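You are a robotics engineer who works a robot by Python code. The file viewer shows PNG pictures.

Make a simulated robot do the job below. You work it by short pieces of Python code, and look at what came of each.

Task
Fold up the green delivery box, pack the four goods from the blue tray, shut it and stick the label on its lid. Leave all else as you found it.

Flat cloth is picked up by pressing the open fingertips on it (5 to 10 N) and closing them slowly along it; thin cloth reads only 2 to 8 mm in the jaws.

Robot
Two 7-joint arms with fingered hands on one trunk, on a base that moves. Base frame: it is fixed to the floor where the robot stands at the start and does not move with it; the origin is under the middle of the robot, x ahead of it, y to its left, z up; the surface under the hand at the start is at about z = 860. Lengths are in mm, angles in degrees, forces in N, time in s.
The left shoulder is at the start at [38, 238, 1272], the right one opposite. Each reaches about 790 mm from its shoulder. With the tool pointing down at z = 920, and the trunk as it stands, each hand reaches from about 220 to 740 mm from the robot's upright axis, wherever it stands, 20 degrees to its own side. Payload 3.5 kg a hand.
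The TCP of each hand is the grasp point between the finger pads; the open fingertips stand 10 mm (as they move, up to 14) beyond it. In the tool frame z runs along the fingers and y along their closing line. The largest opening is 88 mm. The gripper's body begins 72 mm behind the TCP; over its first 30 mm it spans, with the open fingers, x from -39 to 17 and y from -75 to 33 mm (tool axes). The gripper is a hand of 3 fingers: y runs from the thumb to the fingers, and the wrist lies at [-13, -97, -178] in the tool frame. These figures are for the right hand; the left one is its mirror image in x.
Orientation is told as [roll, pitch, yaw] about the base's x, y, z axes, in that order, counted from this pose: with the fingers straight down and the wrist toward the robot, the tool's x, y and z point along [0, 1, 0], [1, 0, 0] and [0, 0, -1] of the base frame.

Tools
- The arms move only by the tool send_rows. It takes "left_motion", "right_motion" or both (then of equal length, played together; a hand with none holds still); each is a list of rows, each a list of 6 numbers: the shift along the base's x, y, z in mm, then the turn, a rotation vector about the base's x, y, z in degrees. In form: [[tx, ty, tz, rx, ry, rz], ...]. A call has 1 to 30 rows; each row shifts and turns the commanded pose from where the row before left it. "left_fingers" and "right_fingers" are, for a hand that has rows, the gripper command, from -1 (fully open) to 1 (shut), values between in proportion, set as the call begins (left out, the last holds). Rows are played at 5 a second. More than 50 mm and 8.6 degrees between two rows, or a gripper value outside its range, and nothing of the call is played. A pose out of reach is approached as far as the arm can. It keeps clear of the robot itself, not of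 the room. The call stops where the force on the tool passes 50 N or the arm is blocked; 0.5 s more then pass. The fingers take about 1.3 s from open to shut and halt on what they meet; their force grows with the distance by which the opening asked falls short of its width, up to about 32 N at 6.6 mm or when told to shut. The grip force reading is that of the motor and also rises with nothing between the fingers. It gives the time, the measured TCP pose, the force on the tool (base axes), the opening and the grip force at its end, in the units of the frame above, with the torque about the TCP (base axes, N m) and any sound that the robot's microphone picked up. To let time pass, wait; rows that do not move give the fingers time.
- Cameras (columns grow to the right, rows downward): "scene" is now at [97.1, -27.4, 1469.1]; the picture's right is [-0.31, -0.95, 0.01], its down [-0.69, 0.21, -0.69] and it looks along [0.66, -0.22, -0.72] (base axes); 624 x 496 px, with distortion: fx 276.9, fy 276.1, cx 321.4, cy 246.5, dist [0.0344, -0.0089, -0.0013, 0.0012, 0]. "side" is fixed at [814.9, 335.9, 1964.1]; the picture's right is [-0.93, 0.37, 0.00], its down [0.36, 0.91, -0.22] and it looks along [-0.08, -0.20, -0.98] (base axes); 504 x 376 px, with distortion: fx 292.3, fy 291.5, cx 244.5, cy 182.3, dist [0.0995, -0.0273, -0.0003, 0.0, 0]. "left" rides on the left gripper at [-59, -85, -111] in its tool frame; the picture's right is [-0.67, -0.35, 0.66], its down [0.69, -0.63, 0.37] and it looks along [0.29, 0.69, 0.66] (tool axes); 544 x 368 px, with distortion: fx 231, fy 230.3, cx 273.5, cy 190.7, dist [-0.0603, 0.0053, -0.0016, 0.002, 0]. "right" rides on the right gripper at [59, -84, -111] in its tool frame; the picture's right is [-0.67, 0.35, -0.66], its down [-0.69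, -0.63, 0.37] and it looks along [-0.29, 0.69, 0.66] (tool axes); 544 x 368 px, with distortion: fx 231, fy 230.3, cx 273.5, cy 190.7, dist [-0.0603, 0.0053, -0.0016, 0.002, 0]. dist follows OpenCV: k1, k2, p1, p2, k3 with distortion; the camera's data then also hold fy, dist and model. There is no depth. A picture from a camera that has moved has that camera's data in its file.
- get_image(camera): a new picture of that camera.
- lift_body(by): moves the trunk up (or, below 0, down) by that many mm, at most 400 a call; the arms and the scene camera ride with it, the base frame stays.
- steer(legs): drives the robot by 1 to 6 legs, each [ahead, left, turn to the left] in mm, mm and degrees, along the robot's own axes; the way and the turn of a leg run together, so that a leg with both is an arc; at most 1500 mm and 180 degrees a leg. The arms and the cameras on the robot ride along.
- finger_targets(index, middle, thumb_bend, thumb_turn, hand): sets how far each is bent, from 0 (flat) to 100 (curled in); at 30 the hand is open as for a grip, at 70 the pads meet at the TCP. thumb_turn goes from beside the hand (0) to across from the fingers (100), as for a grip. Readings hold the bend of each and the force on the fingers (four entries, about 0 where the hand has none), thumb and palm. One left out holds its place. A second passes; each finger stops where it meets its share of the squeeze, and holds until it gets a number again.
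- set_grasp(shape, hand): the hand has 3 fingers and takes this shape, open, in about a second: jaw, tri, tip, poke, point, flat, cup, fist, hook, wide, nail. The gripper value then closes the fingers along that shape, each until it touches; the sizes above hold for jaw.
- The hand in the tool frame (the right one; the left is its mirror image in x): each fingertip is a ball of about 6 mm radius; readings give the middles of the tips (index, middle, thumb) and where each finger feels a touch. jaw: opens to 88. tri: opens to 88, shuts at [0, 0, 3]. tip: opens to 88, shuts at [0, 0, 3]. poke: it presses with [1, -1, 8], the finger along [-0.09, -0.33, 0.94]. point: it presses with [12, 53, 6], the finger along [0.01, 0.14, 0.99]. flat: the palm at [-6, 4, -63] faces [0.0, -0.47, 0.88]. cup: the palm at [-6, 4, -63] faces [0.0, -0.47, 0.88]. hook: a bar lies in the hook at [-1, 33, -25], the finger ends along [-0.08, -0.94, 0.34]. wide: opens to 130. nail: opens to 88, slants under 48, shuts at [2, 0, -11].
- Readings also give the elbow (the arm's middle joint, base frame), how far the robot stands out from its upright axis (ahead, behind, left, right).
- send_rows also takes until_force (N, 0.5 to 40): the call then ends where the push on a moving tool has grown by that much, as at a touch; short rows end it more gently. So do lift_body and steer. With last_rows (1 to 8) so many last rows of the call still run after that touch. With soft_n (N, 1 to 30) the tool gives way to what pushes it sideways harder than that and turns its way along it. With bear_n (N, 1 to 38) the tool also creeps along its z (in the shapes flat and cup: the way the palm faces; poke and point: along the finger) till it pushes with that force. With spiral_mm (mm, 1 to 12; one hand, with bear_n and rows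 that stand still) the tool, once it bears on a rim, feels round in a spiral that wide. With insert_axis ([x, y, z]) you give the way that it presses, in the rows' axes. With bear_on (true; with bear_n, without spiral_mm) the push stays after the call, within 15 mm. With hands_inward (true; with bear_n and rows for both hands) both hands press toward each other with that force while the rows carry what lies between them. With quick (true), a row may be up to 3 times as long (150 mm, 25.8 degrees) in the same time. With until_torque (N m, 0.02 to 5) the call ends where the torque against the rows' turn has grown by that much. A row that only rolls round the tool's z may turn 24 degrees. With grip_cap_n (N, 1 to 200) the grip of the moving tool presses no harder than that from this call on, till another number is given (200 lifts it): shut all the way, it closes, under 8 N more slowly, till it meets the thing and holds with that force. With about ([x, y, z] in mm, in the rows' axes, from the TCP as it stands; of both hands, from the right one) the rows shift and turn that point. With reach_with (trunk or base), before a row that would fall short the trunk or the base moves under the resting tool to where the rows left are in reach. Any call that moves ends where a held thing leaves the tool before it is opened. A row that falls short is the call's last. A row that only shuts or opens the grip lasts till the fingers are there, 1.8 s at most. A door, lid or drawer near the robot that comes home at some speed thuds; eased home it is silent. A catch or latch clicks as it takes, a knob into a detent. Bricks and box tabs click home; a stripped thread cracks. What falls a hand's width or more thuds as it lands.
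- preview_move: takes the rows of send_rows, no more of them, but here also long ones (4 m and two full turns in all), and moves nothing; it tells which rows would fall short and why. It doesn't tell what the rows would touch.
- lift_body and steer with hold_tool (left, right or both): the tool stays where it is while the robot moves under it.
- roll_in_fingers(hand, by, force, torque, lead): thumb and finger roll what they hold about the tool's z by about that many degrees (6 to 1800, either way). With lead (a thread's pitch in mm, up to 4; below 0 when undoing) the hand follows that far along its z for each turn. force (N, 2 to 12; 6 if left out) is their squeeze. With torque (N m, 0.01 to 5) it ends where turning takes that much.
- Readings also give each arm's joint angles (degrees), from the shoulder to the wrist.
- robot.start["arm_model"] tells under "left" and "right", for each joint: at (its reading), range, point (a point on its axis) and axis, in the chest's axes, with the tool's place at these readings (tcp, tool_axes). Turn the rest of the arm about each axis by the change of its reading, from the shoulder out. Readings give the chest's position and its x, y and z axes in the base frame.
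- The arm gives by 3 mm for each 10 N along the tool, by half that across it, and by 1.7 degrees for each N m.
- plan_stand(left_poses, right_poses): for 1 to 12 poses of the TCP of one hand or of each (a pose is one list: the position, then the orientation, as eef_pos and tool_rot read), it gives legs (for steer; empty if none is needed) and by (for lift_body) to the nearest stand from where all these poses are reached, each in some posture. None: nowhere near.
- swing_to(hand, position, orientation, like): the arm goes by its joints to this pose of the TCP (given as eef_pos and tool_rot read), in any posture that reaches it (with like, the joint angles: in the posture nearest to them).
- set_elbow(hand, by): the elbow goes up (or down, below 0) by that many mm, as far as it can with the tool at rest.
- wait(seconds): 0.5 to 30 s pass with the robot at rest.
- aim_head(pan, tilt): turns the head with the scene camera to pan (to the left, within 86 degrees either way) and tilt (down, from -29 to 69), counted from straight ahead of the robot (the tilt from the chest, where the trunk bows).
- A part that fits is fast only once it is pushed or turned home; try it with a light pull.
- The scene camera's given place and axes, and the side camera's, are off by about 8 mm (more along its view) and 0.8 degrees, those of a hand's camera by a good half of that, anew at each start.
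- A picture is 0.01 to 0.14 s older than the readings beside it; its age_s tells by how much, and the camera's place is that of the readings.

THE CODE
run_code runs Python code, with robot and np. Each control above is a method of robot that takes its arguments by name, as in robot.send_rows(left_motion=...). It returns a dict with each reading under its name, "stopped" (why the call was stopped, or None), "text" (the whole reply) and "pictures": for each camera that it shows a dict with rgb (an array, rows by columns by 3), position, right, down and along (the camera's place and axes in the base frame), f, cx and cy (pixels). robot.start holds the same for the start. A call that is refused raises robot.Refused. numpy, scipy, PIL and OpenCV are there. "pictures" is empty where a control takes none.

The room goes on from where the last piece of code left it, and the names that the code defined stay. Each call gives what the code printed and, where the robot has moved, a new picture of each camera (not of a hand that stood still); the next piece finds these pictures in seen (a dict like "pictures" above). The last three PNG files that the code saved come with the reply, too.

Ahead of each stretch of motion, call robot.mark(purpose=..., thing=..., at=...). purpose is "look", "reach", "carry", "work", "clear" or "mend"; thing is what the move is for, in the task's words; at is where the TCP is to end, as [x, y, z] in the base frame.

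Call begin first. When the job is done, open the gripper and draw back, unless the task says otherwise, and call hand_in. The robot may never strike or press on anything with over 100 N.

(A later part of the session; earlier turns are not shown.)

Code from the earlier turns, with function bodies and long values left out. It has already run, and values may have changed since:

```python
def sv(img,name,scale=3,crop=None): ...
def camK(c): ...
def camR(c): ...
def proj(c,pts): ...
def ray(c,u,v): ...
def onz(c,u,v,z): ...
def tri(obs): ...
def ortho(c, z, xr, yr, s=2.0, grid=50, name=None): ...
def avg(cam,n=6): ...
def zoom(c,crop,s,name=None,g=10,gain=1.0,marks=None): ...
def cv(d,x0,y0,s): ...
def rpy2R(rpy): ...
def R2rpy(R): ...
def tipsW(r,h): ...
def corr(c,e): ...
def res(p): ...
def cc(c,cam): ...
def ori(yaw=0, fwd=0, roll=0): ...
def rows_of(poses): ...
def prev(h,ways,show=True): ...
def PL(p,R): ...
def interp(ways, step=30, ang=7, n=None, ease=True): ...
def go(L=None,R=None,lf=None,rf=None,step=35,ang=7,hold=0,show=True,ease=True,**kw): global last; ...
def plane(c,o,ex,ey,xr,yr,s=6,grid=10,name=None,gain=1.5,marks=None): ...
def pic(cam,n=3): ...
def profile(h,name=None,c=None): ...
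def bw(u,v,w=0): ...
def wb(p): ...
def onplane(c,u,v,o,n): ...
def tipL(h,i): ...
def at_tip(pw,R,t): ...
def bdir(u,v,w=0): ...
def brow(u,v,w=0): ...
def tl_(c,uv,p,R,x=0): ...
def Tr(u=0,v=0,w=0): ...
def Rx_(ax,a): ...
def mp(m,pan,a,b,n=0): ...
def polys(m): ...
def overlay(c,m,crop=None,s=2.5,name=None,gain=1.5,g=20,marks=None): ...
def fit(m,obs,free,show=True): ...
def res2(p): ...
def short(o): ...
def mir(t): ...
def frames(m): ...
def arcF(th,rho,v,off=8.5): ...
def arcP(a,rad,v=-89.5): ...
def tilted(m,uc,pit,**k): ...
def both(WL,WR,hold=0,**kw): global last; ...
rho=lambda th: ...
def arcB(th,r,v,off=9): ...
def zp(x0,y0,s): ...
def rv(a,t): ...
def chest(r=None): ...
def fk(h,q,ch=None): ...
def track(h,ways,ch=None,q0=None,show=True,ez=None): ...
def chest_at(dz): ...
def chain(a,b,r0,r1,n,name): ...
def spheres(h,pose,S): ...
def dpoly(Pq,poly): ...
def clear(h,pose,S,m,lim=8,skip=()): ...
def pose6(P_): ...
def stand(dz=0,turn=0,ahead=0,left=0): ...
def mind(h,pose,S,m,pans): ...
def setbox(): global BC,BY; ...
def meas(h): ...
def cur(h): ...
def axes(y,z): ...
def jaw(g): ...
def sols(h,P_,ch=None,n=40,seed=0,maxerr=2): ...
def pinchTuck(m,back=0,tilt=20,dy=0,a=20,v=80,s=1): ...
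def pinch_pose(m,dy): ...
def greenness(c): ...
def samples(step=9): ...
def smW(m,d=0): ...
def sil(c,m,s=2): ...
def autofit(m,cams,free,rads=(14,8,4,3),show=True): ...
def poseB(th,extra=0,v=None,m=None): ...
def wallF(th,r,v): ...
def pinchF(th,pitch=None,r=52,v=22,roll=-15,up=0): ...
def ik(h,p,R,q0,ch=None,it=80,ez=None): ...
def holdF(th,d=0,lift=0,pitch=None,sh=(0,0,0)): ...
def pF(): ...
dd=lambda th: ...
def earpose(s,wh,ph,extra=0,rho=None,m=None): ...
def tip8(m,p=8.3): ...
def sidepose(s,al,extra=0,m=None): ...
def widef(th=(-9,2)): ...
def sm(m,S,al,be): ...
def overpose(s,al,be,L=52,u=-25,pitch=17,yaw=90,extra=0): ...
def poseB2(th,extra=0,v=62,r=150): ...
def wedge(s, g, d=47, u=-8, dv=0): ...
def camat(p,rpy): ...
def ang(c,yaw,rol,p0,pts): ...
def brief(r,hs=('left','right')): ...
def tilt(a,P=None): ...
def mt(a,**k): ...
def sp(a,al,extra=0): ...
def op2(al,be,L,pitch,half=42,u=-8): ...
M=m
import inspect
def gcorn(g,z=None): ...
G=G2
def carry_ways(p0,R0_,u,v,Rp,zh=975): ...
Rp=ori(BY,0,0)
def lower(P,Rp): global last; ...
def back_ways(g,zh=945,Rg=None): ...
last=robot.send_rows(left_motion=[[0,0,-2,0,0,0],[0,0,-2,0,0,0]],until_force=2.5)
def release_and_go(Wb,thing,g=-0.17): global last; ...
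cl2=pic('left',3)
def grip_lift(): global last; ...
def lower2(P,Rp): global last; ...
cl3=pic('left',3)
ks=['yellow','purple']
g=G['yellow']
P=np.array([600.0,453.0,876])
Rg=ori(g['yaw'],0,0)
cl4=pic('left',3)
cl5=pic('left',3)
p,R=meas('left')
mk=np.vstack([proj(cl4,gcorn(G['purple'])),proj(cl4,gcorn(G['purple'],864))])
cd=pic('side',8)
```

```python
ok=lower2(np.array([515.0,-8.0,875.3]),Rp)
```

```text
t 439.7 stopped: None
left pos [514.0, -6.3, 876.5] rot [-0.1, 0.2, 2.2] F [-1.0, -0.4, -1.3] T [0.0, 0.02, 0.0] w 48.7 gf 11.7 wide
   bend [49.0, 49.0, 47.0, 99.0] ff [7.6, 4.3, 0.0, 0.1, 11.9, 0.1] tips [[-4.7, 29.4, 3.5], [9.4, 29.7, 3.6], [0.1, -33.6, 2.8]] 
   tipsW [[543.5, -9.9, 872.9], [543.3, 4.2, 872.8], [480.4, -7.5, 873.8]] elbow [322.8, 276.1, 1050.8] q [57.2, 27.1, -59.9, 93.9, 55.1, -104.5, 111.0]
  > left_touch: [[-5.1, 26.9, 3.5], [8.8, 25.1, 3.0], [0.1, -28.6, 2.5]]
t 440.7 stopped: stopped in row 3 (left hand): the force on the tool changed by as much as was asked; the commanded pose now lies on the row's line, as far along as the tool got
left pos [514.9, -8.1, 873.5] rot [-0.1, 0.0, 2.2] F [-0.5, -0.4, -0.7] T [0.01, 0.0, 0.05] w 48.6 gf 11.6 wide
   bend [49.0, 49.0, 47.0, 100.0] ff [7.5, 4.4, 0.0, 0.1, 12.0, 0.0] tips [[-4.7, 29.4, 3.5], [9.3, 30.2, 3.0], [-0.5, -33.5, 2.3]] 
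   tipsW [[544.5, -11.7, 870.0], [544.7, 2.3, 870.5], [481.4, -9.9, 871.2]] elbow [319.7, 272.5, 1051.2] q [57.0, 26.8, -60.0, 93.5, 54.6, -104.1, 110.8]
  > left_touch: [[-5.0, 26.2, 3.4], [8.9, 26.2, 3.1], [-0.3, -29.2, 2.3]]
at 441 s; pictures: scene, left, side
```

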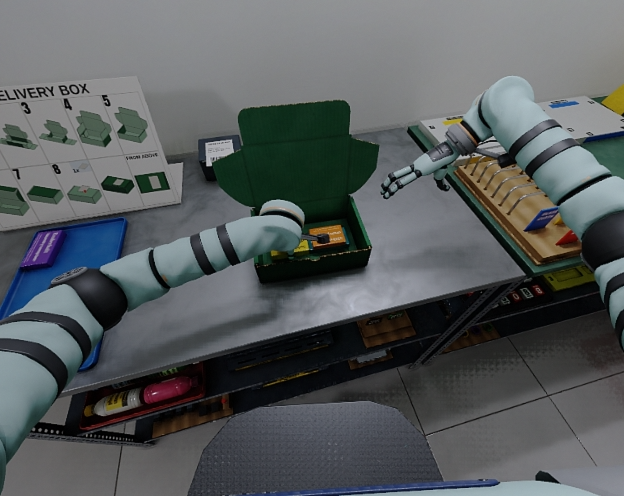

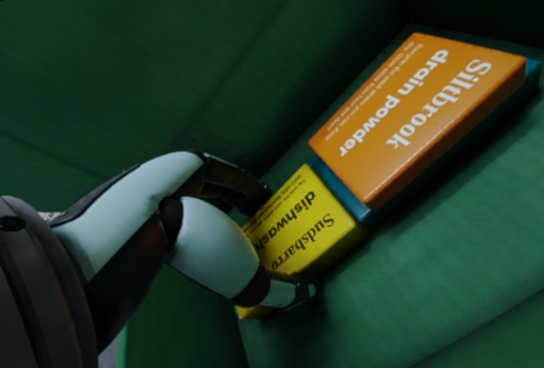

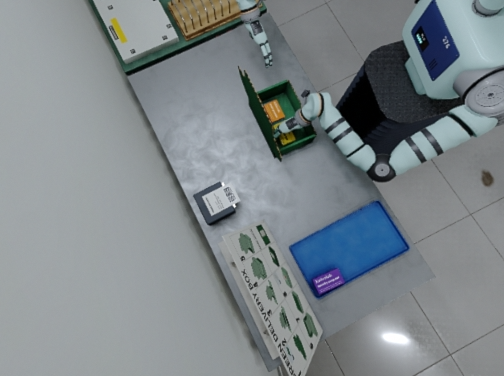

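```python
def blue(c):
    im=c['rgb'].astype(float); return (im[...,2]-im[...,0])/(im.sum(2)+30)
from scipy.ndimage import map_coordinates
def edgepts(c,A,B,n=25,rad=9):
    # outer blue/grey edge along the projected segment A-B (tray lies to the left of A->B in the world)
    X=np.linspace(A,B,n); d=(np.array(B,float)-A); d/=np.linalg.norm(d); out=np.array([d[1],-d[0],0])
    uv=proj(c,X); o=proj(c,X+out*3)-uv; t=proj(c,X+d*3)-uv; t/=np.linalg.norm(t,axis=1,keepdims=True)
    nr=np.c_[t[:,1],-t[:,0]]; nr*=np.sign((nr*o).sum(1))[:,None]
    im=c['rgb'].astype(float); H,W=im.shape[:2]; res=[]
    ts=np.arange(-rad,rad,.2)
    for p,nn in zip(uv,nr):
        if not(8<p[0]<W-8 and 8<p[1]<H-8): continue
        P=p+ts[:,None]*nn; r=map_coordinates(im[...,0],[P[:,1],P[:,0]],order=1,mode='nearest'); b=map_coordinates(blue(c),[P[:,1],P[:,0]],order=1,mode='nearest')
        if b[:10].mean()<0.2 or abs(b[-8:].mean())>0.09 or r[-8:].mean()<50: continue
        thr=(b[-8:].mean()+0.3)/2; k=np.where((b[:-1]>thr)&(b[1:]<=thr))[0]
        if len(k): res.append(P[k[-1]])
    return np.array(res)
cs=pic('scene',3)
views={'cl2':cl2,'cl3':cl3,'cl4':cl4,'cs':cs,'cd':cd}
for nm,(A,B) in {'right':([480,380,874],[655,398,874]),'far':([675,420,874],[664,515,874])}.items():
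    print(nm)
    for k,c in views.items():
        E=edgepts(c,np.array(A,float),np.array(B,float))
        if len(E)<3: continue
        s=[]
        for z in (865,870,875,880):
            Q=np.array([onz(c,u,v,z) for u,v in E])
            if nm=='right': s.append(np.median(Q[:,1]-0.1*(Q[:,0]-600)))
            else: s.append(np.median(Q[:,0]+0.1*(Q[:,1]-450)))
        print('  ',k,len(E),np.round(c['position']),np.round(s,1))
print('left')
for k,c in views.items():
    E=edgepts(c,np.array([540,586,874.]),np.array([330,565,874.]))
    if len(E)<3: continue
    print('  ',k,len(E),np.round([np.median([(lambda Q:Q[1]-0.1*(Q[0]-600))(onz(c,u,v,z)) for u,v in E]) for z in (865,870,875,880)],1))
```

```text
right
   cl2 25 [ 459.  370. 1037.] [391.6 391.4 391.2 391. ]
code200:7: RuntimeWarning: invalid value encountered in divide
  uv=proj(c,X); o=proj(c,X+out*3)-uv; t=proj(c,X+d*3)-uv; t/=np.linalg.norm(t,axis=1,keepdims=True)
   cl3 21 [ 515.  402. 1050.] [390.3 390.9 391.4 392. ]
   cl4 20 [515. 397. 988.] [390.2 390.8 391.4 392. ]
   cs 19 [  96.  -16. 1407.] [390.8 387.5 384.2 380.9]
   cd 25 [ 817.  337. 1965.] [392.6 392.3 391.9 391.6]
far
   cl3 25 [ 515.  402. 1050.] [683.4 678.7 674.  669.3]
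   cs 25 [  96.  -16. 1407.] [686.1 680.2 674.3 668.5]
   cd 25 [ 817.  337. 1965.] [671.5 672.1 672.8 673.4]
left
   cl2 8 [608.5 602.  595.5 588.9]
   cs 7 [605.9 600.6 595.3 590.1]
   cd 25 [597.5 596.2 594.9 593.7]
at 441 s; pictures: none, as the robot has not moved
```

```python
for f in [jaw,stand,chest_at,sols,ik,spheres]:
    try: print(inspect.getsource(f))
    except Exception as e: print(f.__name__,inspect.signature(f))
for n in ['BODY','FLAT','FLATF','WIDE','WIDEF']: print(n,globals()[n])
print([ (j['range']) for j in robot.start['arm_model']['left']['joints']] if 'joints' in robot.start['arm_model']['left'] else robot.start['arm_model']['left'])
print([l for l in last['text'].split('\n') if 'stand' in l or 'chest' in l or 'base' in l])
```

```text
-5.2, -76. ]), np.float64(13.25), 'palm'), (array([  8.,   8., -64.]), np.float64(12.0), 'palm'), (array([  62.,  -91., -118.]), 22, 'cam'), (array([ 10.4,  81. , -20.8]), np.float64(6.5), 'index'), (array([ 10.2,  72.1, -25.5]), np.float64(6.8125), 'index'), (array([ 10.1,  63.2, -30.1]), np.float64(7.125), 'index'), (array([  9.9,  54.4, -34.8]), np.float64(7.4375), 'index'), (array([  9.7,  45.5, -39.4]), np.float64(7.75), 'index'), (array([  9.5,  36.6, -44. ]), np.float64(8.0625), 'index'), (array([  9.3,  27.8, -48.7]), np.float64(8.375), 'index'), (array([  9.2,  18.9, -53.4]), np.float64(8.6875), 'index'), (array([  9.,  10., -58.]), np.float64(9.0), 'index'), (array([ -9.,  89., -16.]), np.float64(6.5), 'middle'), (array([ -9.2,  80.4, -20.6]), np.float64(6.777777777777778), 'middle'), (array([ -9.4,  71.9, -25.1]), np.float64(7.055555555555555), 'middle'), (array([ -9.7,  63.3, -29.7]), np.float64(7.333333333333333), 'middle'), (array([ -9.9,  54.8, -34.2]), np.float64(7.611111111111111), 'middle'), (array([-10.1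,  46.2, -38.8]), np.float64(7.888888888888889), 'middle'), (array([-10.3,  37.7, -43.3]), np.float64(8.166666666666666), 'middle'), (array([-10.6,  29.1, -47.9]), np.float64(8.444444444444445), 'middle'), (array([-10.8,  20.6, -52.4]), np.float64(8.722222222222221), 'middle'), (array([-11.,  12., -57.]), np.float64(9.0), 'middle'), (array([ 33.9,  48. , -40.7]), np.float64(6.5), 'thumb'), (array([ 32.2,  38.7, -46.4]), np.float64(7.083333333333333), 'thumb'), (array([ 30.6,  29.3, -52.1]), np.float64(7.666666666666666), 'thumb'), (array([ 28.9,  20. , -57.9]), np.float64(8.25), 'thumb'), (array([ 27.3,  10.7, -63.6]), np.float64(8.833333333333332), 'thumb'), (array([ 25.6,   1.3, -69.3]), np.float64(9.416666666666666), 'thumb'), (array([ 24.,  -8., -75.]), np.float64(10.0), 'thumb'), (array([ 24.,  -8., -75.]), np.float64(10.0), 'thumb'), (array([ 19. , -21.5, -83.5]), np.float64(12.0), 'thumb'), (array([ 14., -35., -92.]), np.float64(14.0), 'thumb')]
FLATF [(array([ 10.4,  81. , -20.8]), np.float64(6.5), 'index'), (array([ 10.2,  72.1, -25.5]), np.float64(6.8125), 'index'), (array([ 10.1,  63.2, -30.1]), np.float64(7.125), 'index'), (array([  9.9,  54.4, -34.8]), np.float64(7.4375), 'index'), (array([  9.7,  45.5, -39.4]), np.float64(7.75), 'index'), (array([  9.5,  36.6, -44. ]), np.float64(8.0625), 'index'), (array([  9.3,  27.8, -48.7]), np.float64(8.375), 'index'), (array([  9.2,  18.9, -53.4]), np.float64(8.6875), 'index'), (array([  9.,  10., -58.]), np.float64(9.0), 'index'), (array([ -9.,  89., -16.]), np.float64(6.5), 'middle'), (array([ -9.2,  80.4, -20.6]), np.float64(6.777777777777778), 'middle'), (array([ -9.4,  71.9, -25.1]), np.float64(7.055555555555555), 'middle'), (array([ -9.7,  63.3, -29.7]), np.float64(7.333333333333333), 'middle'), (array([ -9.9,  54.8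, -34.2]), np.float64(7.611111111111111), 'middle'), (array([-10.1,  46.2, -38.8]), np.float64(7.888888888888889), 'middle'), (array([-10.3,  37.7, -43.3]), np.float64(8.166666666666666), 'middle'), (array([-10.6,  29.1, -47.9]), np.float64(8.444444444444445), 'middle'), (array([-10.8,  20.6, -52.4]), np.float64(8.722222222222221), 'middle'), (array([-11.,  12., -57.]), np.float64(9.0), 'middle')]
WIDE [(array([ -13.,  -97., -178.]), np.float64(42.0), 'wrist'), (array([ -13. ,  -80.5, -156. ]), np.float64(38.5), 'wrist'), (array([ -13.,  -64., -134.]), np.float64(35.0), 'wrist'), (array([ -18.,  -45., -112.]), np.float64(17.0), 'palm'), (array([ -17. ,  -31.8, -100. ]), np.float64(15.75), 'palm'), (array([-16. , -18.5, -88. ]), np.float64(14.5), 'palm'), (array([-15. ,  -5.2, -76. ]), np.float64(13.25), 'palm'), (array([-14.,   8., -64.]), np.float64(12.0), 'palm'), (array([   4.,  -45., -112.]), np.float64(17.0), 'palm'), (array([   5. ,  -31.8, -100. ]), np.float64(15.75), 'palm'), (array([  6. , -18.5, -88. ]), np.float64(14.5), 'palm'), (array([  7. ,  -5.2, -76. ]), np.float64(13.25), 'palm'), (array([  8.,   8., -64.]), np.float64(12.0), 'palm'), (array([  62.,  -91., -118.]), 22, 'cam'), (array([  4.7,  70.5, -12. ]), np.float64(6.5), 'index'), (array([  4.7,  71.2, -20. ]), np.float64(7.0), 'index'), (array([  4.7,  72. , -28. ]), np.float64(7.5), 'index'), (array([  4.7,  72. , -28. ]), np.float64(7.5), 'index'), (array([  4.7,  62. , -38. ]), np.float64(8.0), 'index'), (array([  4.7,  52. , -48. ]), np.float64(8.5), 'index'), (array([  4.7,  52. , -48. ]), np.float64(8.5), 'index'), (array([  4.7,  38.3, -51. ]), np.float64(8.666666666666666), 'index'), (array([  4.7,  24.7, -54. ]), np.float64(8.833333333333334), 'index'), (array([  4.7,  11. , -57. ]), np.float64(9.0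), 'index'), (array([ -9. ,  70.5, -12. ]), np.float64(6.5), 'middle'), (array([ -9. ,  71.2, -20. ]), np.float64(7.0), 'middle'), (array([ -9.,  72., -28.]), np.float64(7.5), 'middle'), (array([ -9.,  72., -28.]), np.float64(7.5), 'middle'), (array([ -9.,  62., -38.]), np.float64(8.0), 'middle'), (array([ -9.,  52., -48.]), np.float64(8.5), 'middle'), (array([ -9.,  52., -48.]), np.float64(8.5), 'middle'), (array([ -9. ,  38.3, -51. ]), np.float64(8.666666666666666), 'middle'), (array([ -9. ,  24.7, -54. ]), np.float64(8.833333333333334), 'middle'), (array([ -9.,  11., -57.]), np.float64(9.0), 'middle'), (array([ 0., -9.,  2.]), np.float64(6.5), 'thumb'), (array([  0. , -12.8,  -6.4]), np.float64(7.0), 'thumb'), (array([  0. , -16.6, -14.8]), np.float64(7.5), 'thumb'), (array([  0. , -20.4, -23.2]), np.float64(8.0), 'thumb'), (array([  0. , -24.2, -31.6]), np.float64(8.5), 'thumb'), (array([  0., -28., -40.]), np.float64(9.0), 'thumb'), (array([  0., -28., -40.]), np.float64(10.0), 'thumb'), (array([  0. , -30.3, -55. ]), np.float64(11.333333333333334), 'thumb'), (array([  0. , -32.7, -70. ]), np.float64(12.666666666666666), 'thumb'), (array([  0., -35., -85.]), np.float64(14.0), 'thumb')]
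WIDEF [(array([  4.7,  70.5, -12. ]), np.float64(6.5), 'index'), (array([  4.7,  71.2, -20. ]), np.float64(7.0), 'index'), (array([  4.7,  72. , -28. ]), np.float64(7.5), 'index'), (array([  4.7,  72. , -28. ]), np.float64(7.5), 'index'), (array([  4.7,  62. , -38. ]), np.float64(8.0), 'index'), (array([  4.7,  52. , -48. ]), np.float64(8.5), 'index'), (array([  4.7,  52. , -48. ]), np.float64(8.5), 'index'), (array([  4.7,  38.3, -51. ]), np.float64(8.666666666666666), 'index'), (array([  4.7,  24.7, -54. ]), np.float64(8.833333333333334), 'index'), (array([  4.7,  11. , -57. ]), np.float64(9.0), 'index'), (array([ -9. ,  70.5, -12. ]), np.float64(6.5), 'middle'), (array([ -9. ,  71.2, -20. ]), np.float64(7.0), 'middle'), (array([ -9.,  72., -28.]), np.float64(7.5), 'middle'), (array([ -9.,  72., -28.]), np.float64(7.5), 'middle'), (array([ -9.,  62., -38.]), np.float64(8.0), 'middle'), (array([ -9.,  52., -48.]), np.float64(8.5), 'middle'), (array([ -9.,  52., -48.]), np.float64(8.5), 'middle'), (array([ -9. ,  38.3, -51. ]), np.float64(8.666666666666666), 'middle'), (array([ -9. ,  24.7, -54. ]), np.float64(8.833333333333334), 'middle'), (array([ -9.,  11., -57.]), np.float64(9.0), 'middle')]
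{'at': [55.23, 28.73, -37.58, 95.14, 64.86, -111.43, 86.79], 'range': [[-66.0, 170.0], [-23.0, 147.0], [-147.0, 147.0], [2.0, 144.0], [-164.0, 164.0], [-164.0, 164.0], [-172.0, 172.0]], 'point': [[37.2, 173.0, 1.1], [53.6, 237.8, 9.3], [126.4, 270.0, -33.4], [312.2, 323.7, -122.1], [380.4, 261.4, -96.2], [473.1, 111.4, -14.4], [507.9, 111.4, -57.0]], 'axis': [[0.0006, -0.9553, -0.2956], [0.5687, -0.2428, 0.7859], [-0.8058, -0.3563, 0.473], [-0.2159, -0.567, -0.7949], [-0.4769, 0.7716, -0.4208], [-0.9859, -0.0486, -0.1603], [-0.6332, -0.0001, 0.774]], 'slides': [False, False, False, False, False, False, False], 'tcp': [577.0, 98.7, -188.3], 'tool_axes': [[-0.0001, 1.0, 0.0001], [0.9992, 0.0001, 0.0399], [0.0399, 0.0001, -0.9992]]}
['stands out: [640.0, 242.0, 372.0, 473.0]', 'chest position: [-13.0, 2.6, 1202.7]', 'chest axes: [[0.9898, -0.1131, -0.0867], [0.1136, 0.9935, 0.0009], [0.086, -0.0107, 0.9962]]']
at 441 s; pictures: none, as the robot has not moved
```

```python
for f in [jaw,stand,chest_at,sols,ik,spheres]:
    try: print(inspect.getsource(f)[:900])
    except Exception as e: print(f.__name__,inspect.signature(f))
cd=pic('side',10); zoom(cd,(185,175,250,232),15,'a.png',5,1.1)
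zoom(cs,(190,125,250,190),14,'b.png',5,1.3)
```

```text
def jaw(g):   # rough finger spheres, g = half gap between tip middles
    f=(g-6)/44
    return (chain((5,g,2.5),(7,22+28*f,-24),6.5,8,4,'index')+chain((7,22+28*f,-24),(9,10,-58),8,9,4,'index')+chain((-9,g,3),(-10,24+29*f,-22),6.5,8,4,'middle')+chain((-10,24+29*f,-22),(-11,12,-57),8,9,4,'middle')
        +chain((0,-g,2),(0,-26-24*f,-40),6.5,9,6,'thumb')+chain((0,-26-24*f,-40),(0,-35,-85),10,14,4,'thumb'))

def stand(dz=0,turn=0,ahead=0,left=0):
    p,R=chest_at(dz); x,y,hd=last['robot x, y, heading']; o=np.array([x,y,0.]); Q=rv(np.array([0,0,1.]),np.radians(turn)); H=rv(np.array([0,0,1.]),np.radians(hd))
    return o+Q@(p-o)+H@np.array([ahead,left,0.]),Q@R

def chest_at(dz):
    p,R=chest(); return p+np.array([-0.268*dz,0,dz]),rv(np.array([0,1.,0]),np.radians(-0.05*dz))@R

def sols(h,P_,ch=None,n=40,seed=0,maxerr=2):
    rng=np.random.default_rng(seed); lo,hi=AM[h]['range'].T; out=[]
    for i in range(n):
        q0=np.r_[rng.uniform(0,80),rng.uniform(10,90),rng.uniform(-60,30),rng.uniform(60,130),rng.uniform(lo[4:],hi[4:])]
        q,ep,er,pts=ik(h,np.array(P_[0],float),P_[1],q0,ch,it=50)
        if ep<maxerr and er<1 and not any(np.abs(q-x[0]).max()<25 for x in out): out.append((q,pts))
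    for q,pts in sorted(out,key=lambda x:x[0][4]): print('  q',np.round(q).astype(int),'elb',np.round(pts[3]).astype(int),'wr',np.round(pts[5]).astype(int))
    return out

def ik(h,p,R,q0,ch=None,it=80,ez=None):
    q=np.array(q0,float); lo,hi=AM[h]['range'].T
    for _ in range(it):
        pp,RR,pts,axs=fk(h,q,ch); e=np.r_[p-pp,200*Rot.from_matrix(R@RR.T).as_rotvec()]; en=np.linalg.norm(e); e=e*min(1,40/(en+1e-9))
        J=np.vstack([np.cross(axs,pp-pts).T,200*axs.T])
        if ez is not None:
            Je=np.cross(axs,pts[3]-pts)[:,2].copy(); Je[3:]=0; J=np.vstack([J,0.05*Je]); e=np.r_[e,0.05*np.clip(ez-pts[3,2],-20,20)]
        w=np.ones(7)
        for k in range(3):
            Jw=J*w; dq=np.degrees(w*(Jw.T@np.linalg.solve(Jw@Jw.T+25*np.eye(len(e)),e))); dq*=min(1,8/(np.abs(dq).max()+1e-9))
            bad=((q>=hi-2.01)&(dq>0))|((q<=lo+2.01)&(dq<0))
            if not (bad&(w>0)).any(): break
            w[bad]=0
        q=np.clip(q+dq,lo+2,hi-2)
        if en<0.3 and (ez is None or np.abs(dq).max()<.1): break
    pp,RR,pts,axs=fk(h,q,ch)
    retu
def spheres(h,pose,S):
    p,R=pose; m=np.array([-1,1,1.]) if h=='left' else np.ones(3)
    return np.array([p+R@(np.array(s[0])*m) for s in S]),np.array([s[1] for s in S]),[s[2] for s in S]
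at 441 s; pictures: a.png, b.png
```

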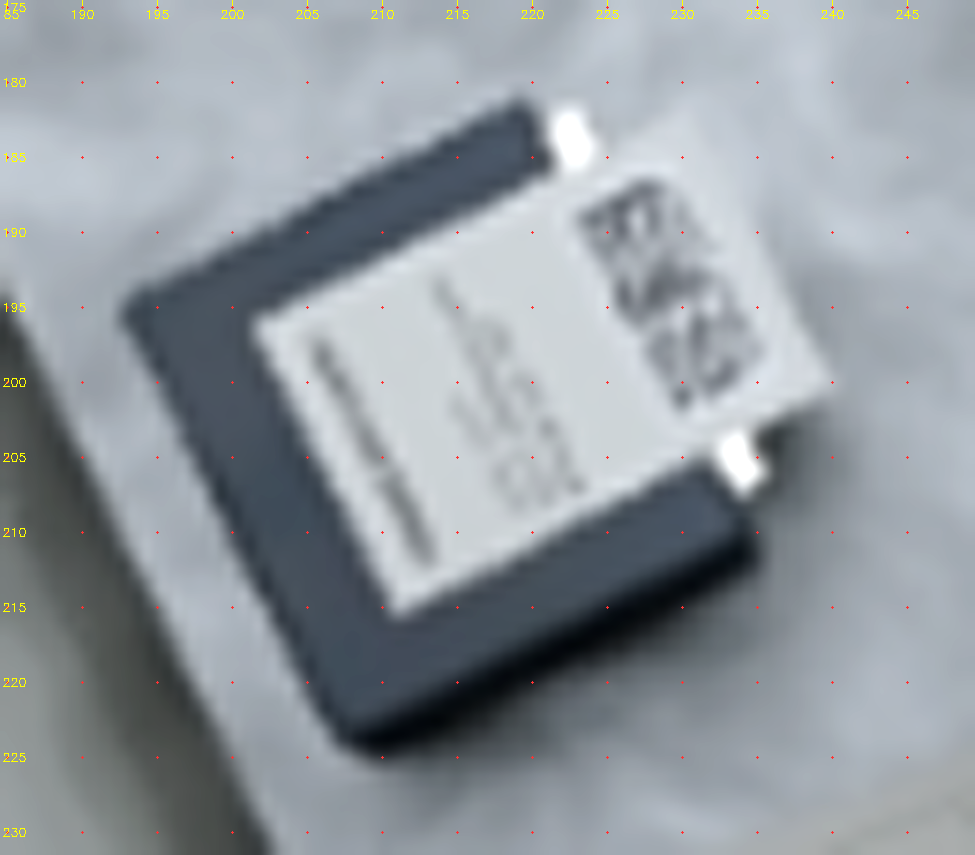

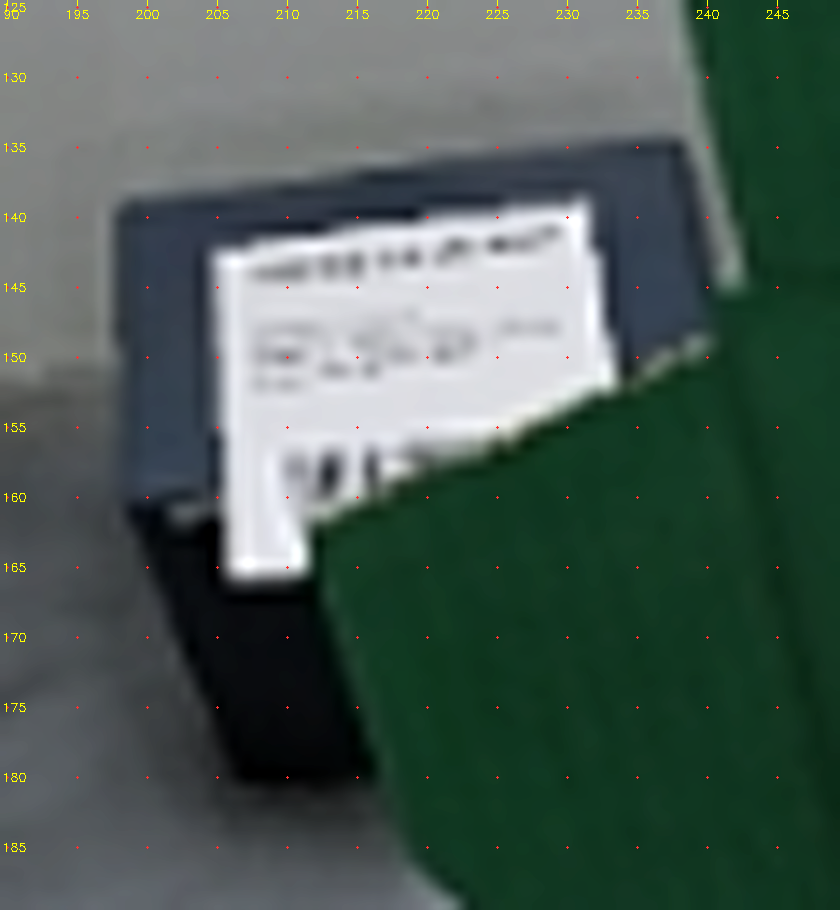

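```python
for nm,a,b in [('lab farR',(201.3,195.7),(231.6,138.7)),('lab farL',(211,215.8),(204.6,142.5)),('lab nearL',(240.2,200.3),(205.7,166)),('blk farR',(192.5,195.2),(238,134.5)),('blk farL',(206.6,223.2),(197.7,139.2)),('blk nearL',(234,208.5),(198.4,160.5))]:
    print(nm,tri([(cd,*a),(cs,*b)]))
print('nearR',onz(cd,230.3,181.2,930))
gp=G['purple']
Pp=[(np.array([596,549,935.]),ori(91.7)),(np.array([596,549,886.]),ori(91.7)),(np.array([596,536,876.]),ori(91.7))]
for st in [dict(),dict(ahead=50),dict(ahead=50,dz=-60)]:
    print(st); ch=stand(**st)
    track('left',[(np.array([500,140,972.]),ori(10)),(np.array([560,380,960.]),ori(60))]+Pp,ch)
    for fw in (50,65):
        print(' label fwd',fw); sols('left',(np.array([785,142,930.]),ori(5,fw)),ch,n=12)
```

```text
lab farR (array([896.7, 121.7, 937.9]), [np.float64(0.9039128853730964), np.float64(0.9039128853731289)])
lab farL (array([890.2, 200.5, 936. ]), [np.float64(0.2791484793803721), np.float64(0.27914847938050197)])
lab nearL (array([774.9, 188.2, 936. ]), [np.float64(0.45603226097762584), np.float64(0.4560322609775348)])
blk farR (array([925.8, 105.7, 932.4]), [np.float64(0.45336889174657924), np.float64(0.4533688917465146)])
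blk farL (array([912.7, 220.6, 935.5]), [np.float64(2.232919924020756), np.float64(2.232919924020666)])
blk nearL (array([805.4, 208.7, 935. ]), [np.float64(2.308180722412297), np.float64(2.3081807224122426)])
nearR [782.  108.5 930. ]
{}
[500 140 972] q [  52   52  -46  118   75 -118  117] err 0 0.0 elb [ 297  398 1098] wr [ 402  136 1150]
[560 380 960] q [  47   66  -39   93   79 -120  135] err 0 0.0 elb [ 257  455 1130] wr [ 501  302 1138]
[596 549 935] q [  58   57  -40   41   68 -105  124] err 0 0.0 elb [ 303  410 1139] wr [ 586  452 1113]
[596 549 886] q [ 58  52 -43  32  63 -94 120] err 0 0.0 elb [ 311  390 1122] wr [ 586  452 1064]
[596 536 876] q [ 57  51 -43  34  63 -96 123] err 0 0.0 elb [ 310  389 1115] wr [ 586  439 1054]
 label fwd 50
  q [  57    0   28   35 -123  -13  116] elb [ 308  171 1034] wr [586 137 970]
  q [ 56  11 -11  34 -73 -26 110] elb [ 316  211 1036] wr [586 137 970]
  q [ 59  -3  40  35  22  10 -53] elb [ 308  159 1038] wr [586 137 970]
  q [  68   -9   78   35  119  -15 -170] elb [ 314  131 1063] wr [586 137 970]
  q [ 68  25 -77  35 135  46 -67] elb [ 347  243 1090] wr [586 137 970]
 label fwd 65
{'ahead': 50}
[500 140 972] q [  48   54  -45  129   79 -126  127] err 0 0.0 elb [ 331  408 1093] wr [ 402  136 1150]
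[560 380 960] q [  39   72  -36  106   84 -122  142] err 0 0.0 elb [ 273  478 1140] wr [ 501  302 1138]
[596 549 935] q [  45   67  -35   64   76 -114  136] err 0 0.0 elb [ 300  457 1133] wr [ 586  452 1113]
[596 549 886] q [  43   63  -37   58   70 -106  133] err 0 0.0 elb [ 303  446 1112] wr [ 586  452 1064]
[596 536 876] q [  43   62  -38   60   70 -106  136] err 0 0.0 elb [ 304  443 1106] wr [ 586  439 1054]
 label fwd 50
  q [  51  -17   49   62 -144    6  104] elb [ 302  105 1001] wr [586 137 970]
  q [ 41  13 -13  61 -48 -33  86] elb [318 240 981] wr [586 137 970]
  q [ 55 -19  58  62  58  -9 -97] elb [ 305   92 1012] wr [586 137 970]
  q [  43   -7   24   61  118   11 -140] elb [299 153 977] wr [586 137 970]
  q [ 67  37 -84  62 138  64 -76] elb [ 392  302 1103] wr [586 137 970]
 label fwd 65
  q [  41    9  -10   50 -102  -35  136] elb [315 222 978] wr [582 137 917]
  q [ 53 -16  61  51 -62  30   3] elb [ 310  110 1006] wr [582 137 917]
  q [ 43  -6  25  50   3  23 -30] elb [303 161 977] wr [582 137 917]
  q [  50  -14   50   50  148  -27 -170] elb [306 123 995] wr [582 137 917]
{'ahead': 50, 'dz': -60}
[500 140 972] q [  59   58  -41  134   99 -139  139] err 0 0.0 elb [ 364  409 1068] wr [ 402  136 1150]
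[560 380 960] q [  44   80  -31  112   97 -131  148] err 0 0.0 elb [ 283  488 1113] wr [ 501  302 1138]
[596 549 935] q [  47   75  -31   73   87 -125  141] err 0 0.0 elb [ 300  476 1099] wr [ 586  452 1113]
[596 549 886] q [  44   72  -32   70   80 -118  139] err 0 0.0 elb [ 300  471 1077] wr [ 586  452 1064]
[596 536 876] q [  43   71  -33   72   80 -119  142] err 0 0.0 elb [ 301  469 1071] wr [ 586  439 1054]
 label fwd 50
  q [ 43  20 -17  77 -25 -46  74] elb [336 270 922] wr [586 137 970]
  q [  43   -3   14   77  138   28 -162] elb [309 169 903] wr [586 137 970]
  q [ 74  47 -84  79 143  72 -86] elb [ 410  336 1081] wr [586 137 970]
 label fwd 65
  q [ 39   6   0  70 -83 -24  99] elb [307 214 895] wr [582 137 917]
  q [ 50 -20  47  71 -77  14  34] elb [299  94 928] wr [582 137 917]
  q [ 43 -12  28  71   4   5 -29] elb [295 134 905] wr [582 137 917]
  q [  99   28 -145   71   30  -96 -170] elb [ 441  219 1152] wr [582 138 915]
  q [ 68  42 -81  72 119  79 -79] elb [ 403  323 1042] wr [582 137 917]
  q [  46  -15   36   71  134   -8 -159] elb [296 115 914] wr [582 137 917]
at 441 s; pictures: none, as the robot has not moved
```

```python
p0,R0_=cur('left'); Rg=ori(91.7)
Wb=[(np.r_[p0[:2],935],R0_),(np.r_[bw(-2,80)[:2],968],R0_),(np.r_[bw(-8,215)[:2],972],ori(15)),(np.array([530,420,962.]),ori(68)),(np.array([546.5,553,940.]),Rg)]
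print(short(prev('left',Wb,False)))
release_and_go(Wb,'yellow carton',g=-0.06)
robot.mark(purpose='reach',thing='purple carton',at=[596,549,886])
go(L=Wb,step=42,ang=8)
if not last['stopped']:
    last=robot.steer(legs=[[50,0,0]]); brief(last); print(last['robot x, y, heading'])
```

```text
every row is in reach
t 441.9 stopped: None
left pos [514.8, -8.6, 873.1] rot [0.0, 0.1, 2.0] F [0.5, -0.1, -0.3] T [0.03, -0.01, 0.01] w 70.0 gf 0.0 wide
   bend [39.0, 39.0, 38.0, 99.0] ff [0.0, 0.1, 0.0, 0.0, 0.1, 0.0] tips [[-4.8, 40.0, 3.2], [8.8, 39.6, 4.3], [0.6, -42.1, 3.3]] 
   tipsW [[554.9, -12.0, 869.8], [554.1, 1.6, 868.7], [472.7, -9.5, 869.9]] elbow [322.1, 270.7, 1048.6] q [57.0, 26.7, -60.1, 93.3, 54.5, -104.0, 110.8]
  > left_mean force: [-0.05, 0.39, -0.29]
  > right_mean force: [-0.09, 0.15, -0.31]
t 446.7 stopped: None
left pos [547.5, 553.6, 941.0] rot [0.2, -0.1, 91.9] F [-0.2, 0.4, -0.3] T [0.03, 0.01, -0.01] w 70.1 gf 0.0 wide
   bend [39.0, 39.0, 38.0, 99.0] ff [0.1, 0.0, 0.0, 0.0, 0.0, 0.0] tips [[-4.8, 40.0, 3.2], [8.8, 39.6, 4.3], [0.6, -42.1, 3.3]] 
   tipsW [[551.0, 593.7, 937.9], [537.4, 592.9, 936.8], [548.3, 511.5, 937.6]] elbow [246.7, 467.0, 1138.3] q [45.4, 68.3, -35.2, 65.3, 78.2, -115.9, 137.4]
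t 448.3 stopped: None
left pos [600.2, 548.5, 940.9] rot [0.3, -0.1, 91.9] F [0.1, -0.1, 1.0] T [0.03, -0.02, -0.01] w 70.1 gf 0.0 wide
   bend [39.0, 39.0, 38.0, 99.0] ff [0.0, 0.0, 0.0, 0.0, 0.0, 0.0] tips [[-4.8, 40.0, 3.2], [8.8, 39.6, 4.3], [0.6, -42.1, 3.3]] 
   tipsW [[603.7, 588.6, 937.7], [590.1, 587.8, 936.7], [601.0, 506.4, 937.5]] elbow [298.6, 460.3, 1140.5] q [45.4, 68.3, -35.2, 65.5, 78.3, -116.1, 137.6]
right pos [558.8, -290.3, 1000.1] rot [-0.6, -5.3, 94.2] F [-0.6, 0.0, -0.1] T [-0.01, -0.05, 0.0] w 129.1 gf 0.0 wide
   bend [12.0, 15.0, 0.0, 100.0] ff [0.0, 0.1, 0.0, 0.0, 0.0, 0.0] tips [[6.9, 70.9, -11.8], [-8.5, 70.5, -10.7], [0.0, -70.1, -13.2]] 
   tipsW [[546.7, -221.5, 1018.3], [562.1, -220.7, 1017.4], [563.9, -361.1, 1006.8]] elbow [286.9, -434.7, 1135.3] q [63.0, 47.8, -35.9, 62.3, 143.5, -112.8, -41.3]
[39.3, 2.6, -6.7]
at 448 s; pictures: scene, right, left, side
```

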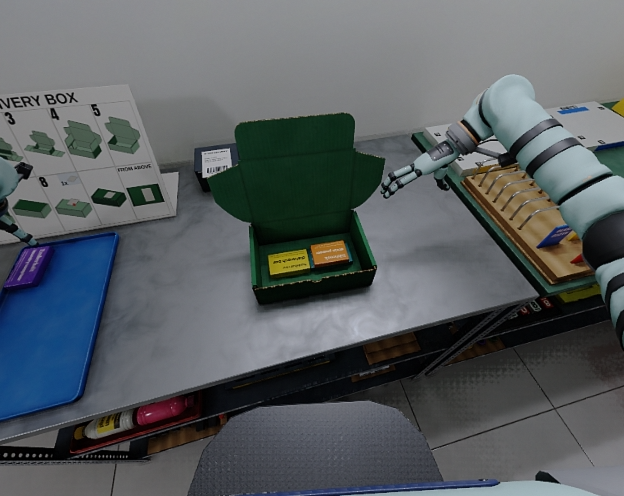

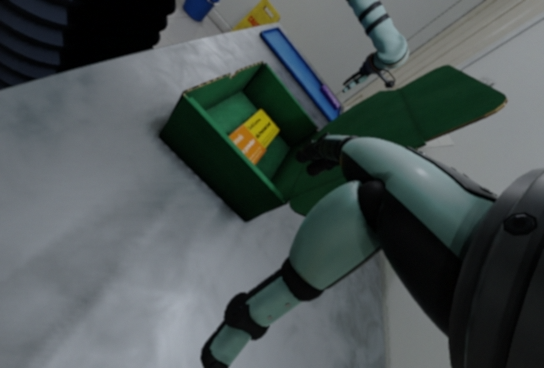

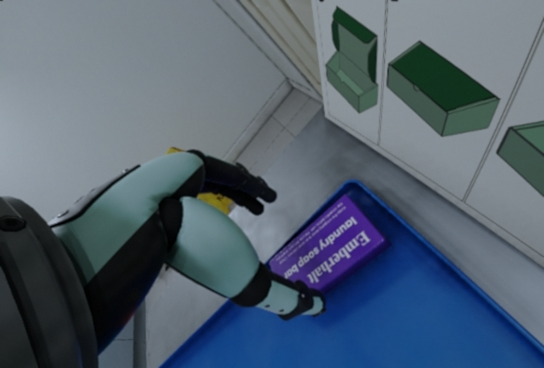

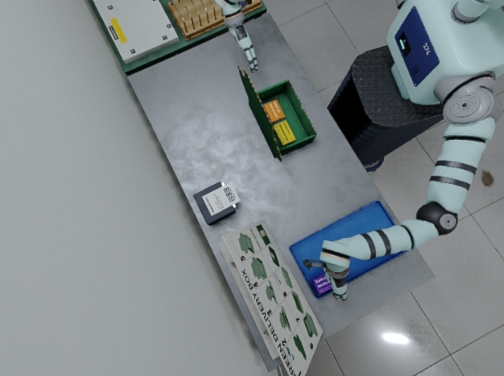

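```python
cl6=pic('left',4)
rim=np.array([[x,594.8+0.1*(x-600),876] for x in (500,540,580,620,645)])
mk=np.vstack([proj(cl6,gcorn(gp)),proj(cl6,gcorn(gp,864)),proj(cl6,rim)])
zoom(cl6,(230,165,420,335),5.5,'a.png',10,1.7,mk)
zoom(cl6,(300,0,544,200),4.5,'b.png',0,1.7)
```

```text
at 448 s; pictures: a.png, b.png
```

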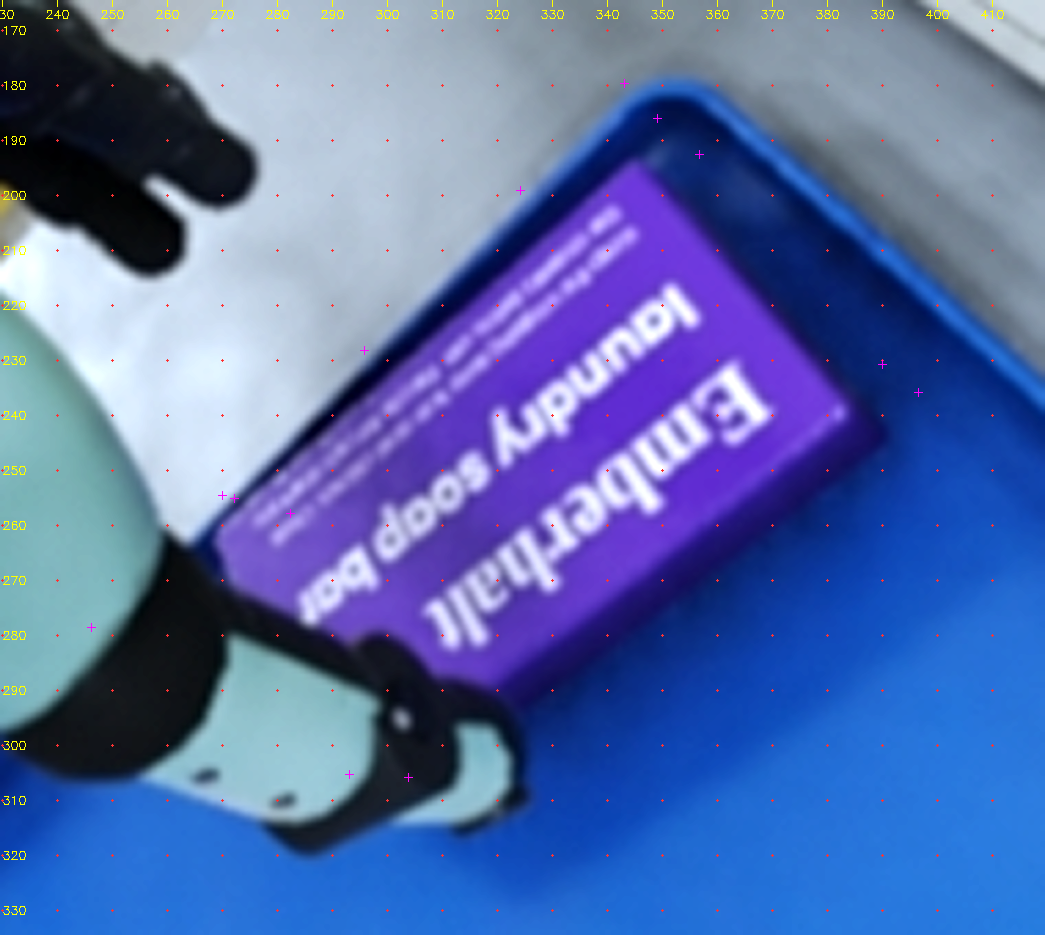

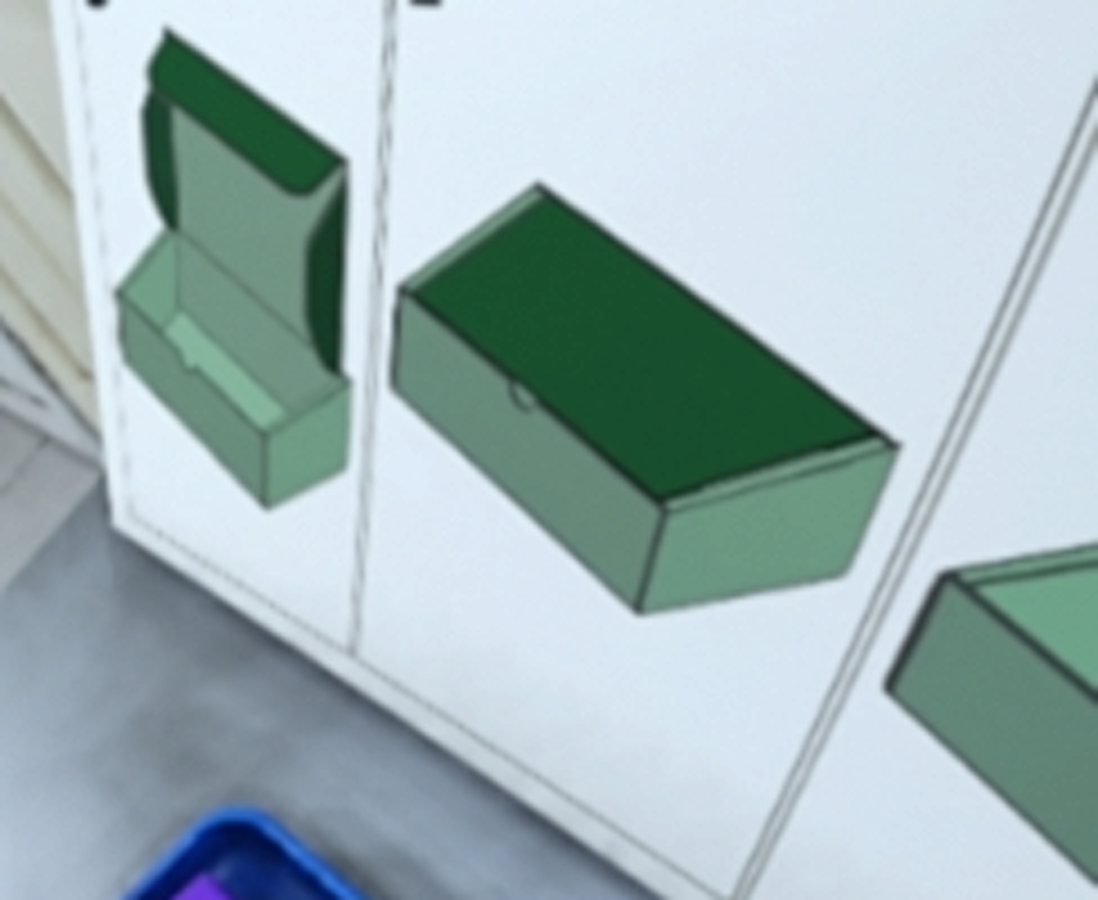

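```python
for z in (878,880,882): print(z,[np.round(onz(cl6,u,v,z)[:2],1).tolist() for u,v in((345.3,193.5),(382.6,239),(268,262))])
print('bottom',onz(cl6,390.3,244,864))
print('rim outer',[np.round(onz(cl6,u,v,876)[:2],1).tolist() for u,v in((340,185),(300,226),(264,263),(370,189.5),(410,227))])
print('rim inner',[np.round(onz(cl6,u,v,876)[:2],1).tolist() for u,v in((341,187),(302,226.8),(370,193),(410,231))])
print(np.round(gcorn(gp),1))
cs=pic('scene',3); cr=pic('right',3)
M3=autofit(M,[cs],['x','y','yaw','B','lid','wL','wR'],(8,4,3))
overlay(cs,M,(200,100,400,315),4.5,'a.png')
zoom(cs,(0,225,130,330),7,'b.png',10,1.4,np.vstack([proj(cs,gcorn(gp)),proj(cs,rim)]))
print('tips px',proj(cl6,np.array(tipsW(last,'left'))))
```

```text
878 [[638.9, 584.8], [639.4, 533.4], [536.1, 582.1]]
880 [[639.2, 583.5], [639.6, 532.6], [537.5, 580.8]]
882 [[639.4, 582.1], [639.9, 531.9], [538.9, 579.5]]
bottom [639.9 532.  864. ]
rim outer [[639.8, 597.0], [585.1, 591.6], [529.4, 585.6], [656.5, 573.3], [659.3, 529.4]]
rim inner [[639.3, 594.6], [586.6, 589.3], [654.6, 570.7], [657.4, 527.2]]
[[647.4 534.2 879.9]
 [546.7 531.2 879.9]
 [545.1 583.9 879.9]
 [645.8 586.9 879.9]]
{'x': 519.8, 'y': -56.3, 'yaw': 2.4, 'B': 83.0, 'lid': 4.6, 'wL': 4.0, 'wR': 9.3} n 286 med 0.62
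tips px [[271.7 192.7]
 [261.2 205.3]
 [317.  296.6]]
at 448 s; pictures: a.png, b.png
```

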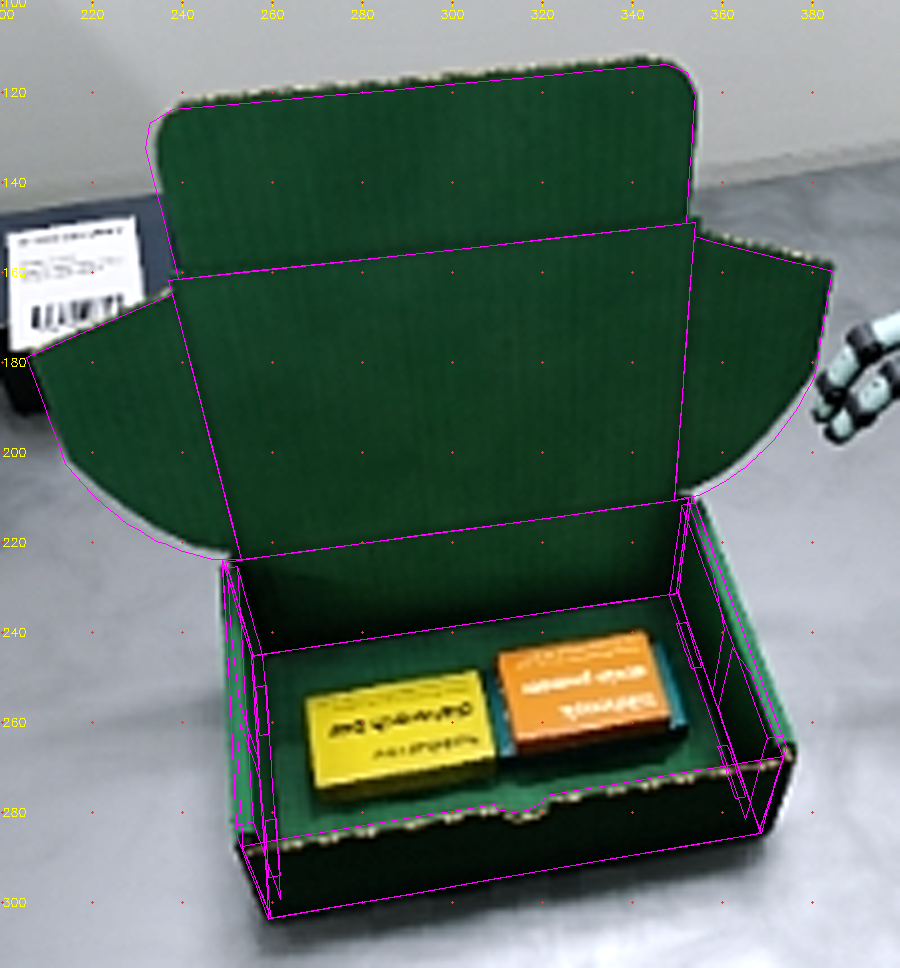

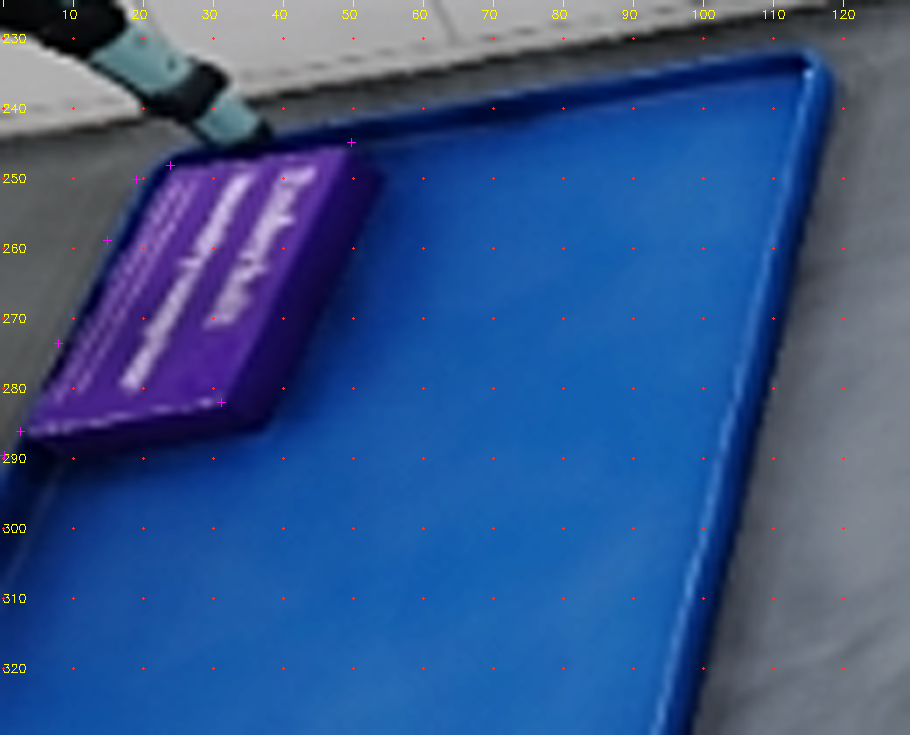

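```python
Rg=ori(91.6)
go(L=[(np.array([593.5,547.5,894.]),Rg)],step=16)
p,_=meas('left'); d=np.array([593.5,547.3,885.5])-p
last=robot.send_rows(left_motion=[list(d/3)+[0,0,0]]*3,until_force=2.5); brief(last,('left',))
```

```text
t 449.6 stopped: None
left pos [591.6, 545.7, 894.9] rot [-0.2, 0.1, 91.5] F [0.2, -0.7, -0.2] T [0.0, 0.02, -0.03] w 70.1 gf 0.0 wide
   bend [39.0, 39.0, 38.0, 99.0] ff [0.1, 0.1, 0.0, 0.0, 0.0, 0.0] tips [[-4.8, 40.0, 3.2], [8.8, 39.6, 4.3], [0.6, -42.1, 3.3]] 
   tipsW [[595.4, 585.8, 891.6], [581.8, 585.0, 890.5], [592.1, 503.6, 891.7]] elbow [290.9, 459.3, 1117.5] q [41.8, 65.9, -36.4, 64.3, 73.3, -108.7, 136.4]
t 450.7 stopped: None
left pos [592.5, 547.7, 887.0] rot [-0.2, 0.1, 91.5] F [-0.7, -0.4, 0.0] T [0.04, 0.0, 0.03] w 70.1 gf 0.1 wide
   bend [39.0, 39.0, 38.0, 99.0] ff [0.0, 0.5, 0.0, 0.0, 0.0, 0.0] tips [[-4.8, 40.0, 3.2], [8.8, 39.6, 4.3], [0.6, -42.1, 3.3]] 
   tipsW [[596.3, 587.8, 883.7], [582.7, 587.0, 882.6], [593.0, 505.6, 883.8]] elbow [295.9, 453.7, 1115.6] q [41.9, 64.8, -36.9, 62.3, 71.8, -106.7, 135.2]
  > left_touch: [-, [7.8, 41.2, 10.3], -]
at 451 s; pictures: scene, left, side
```

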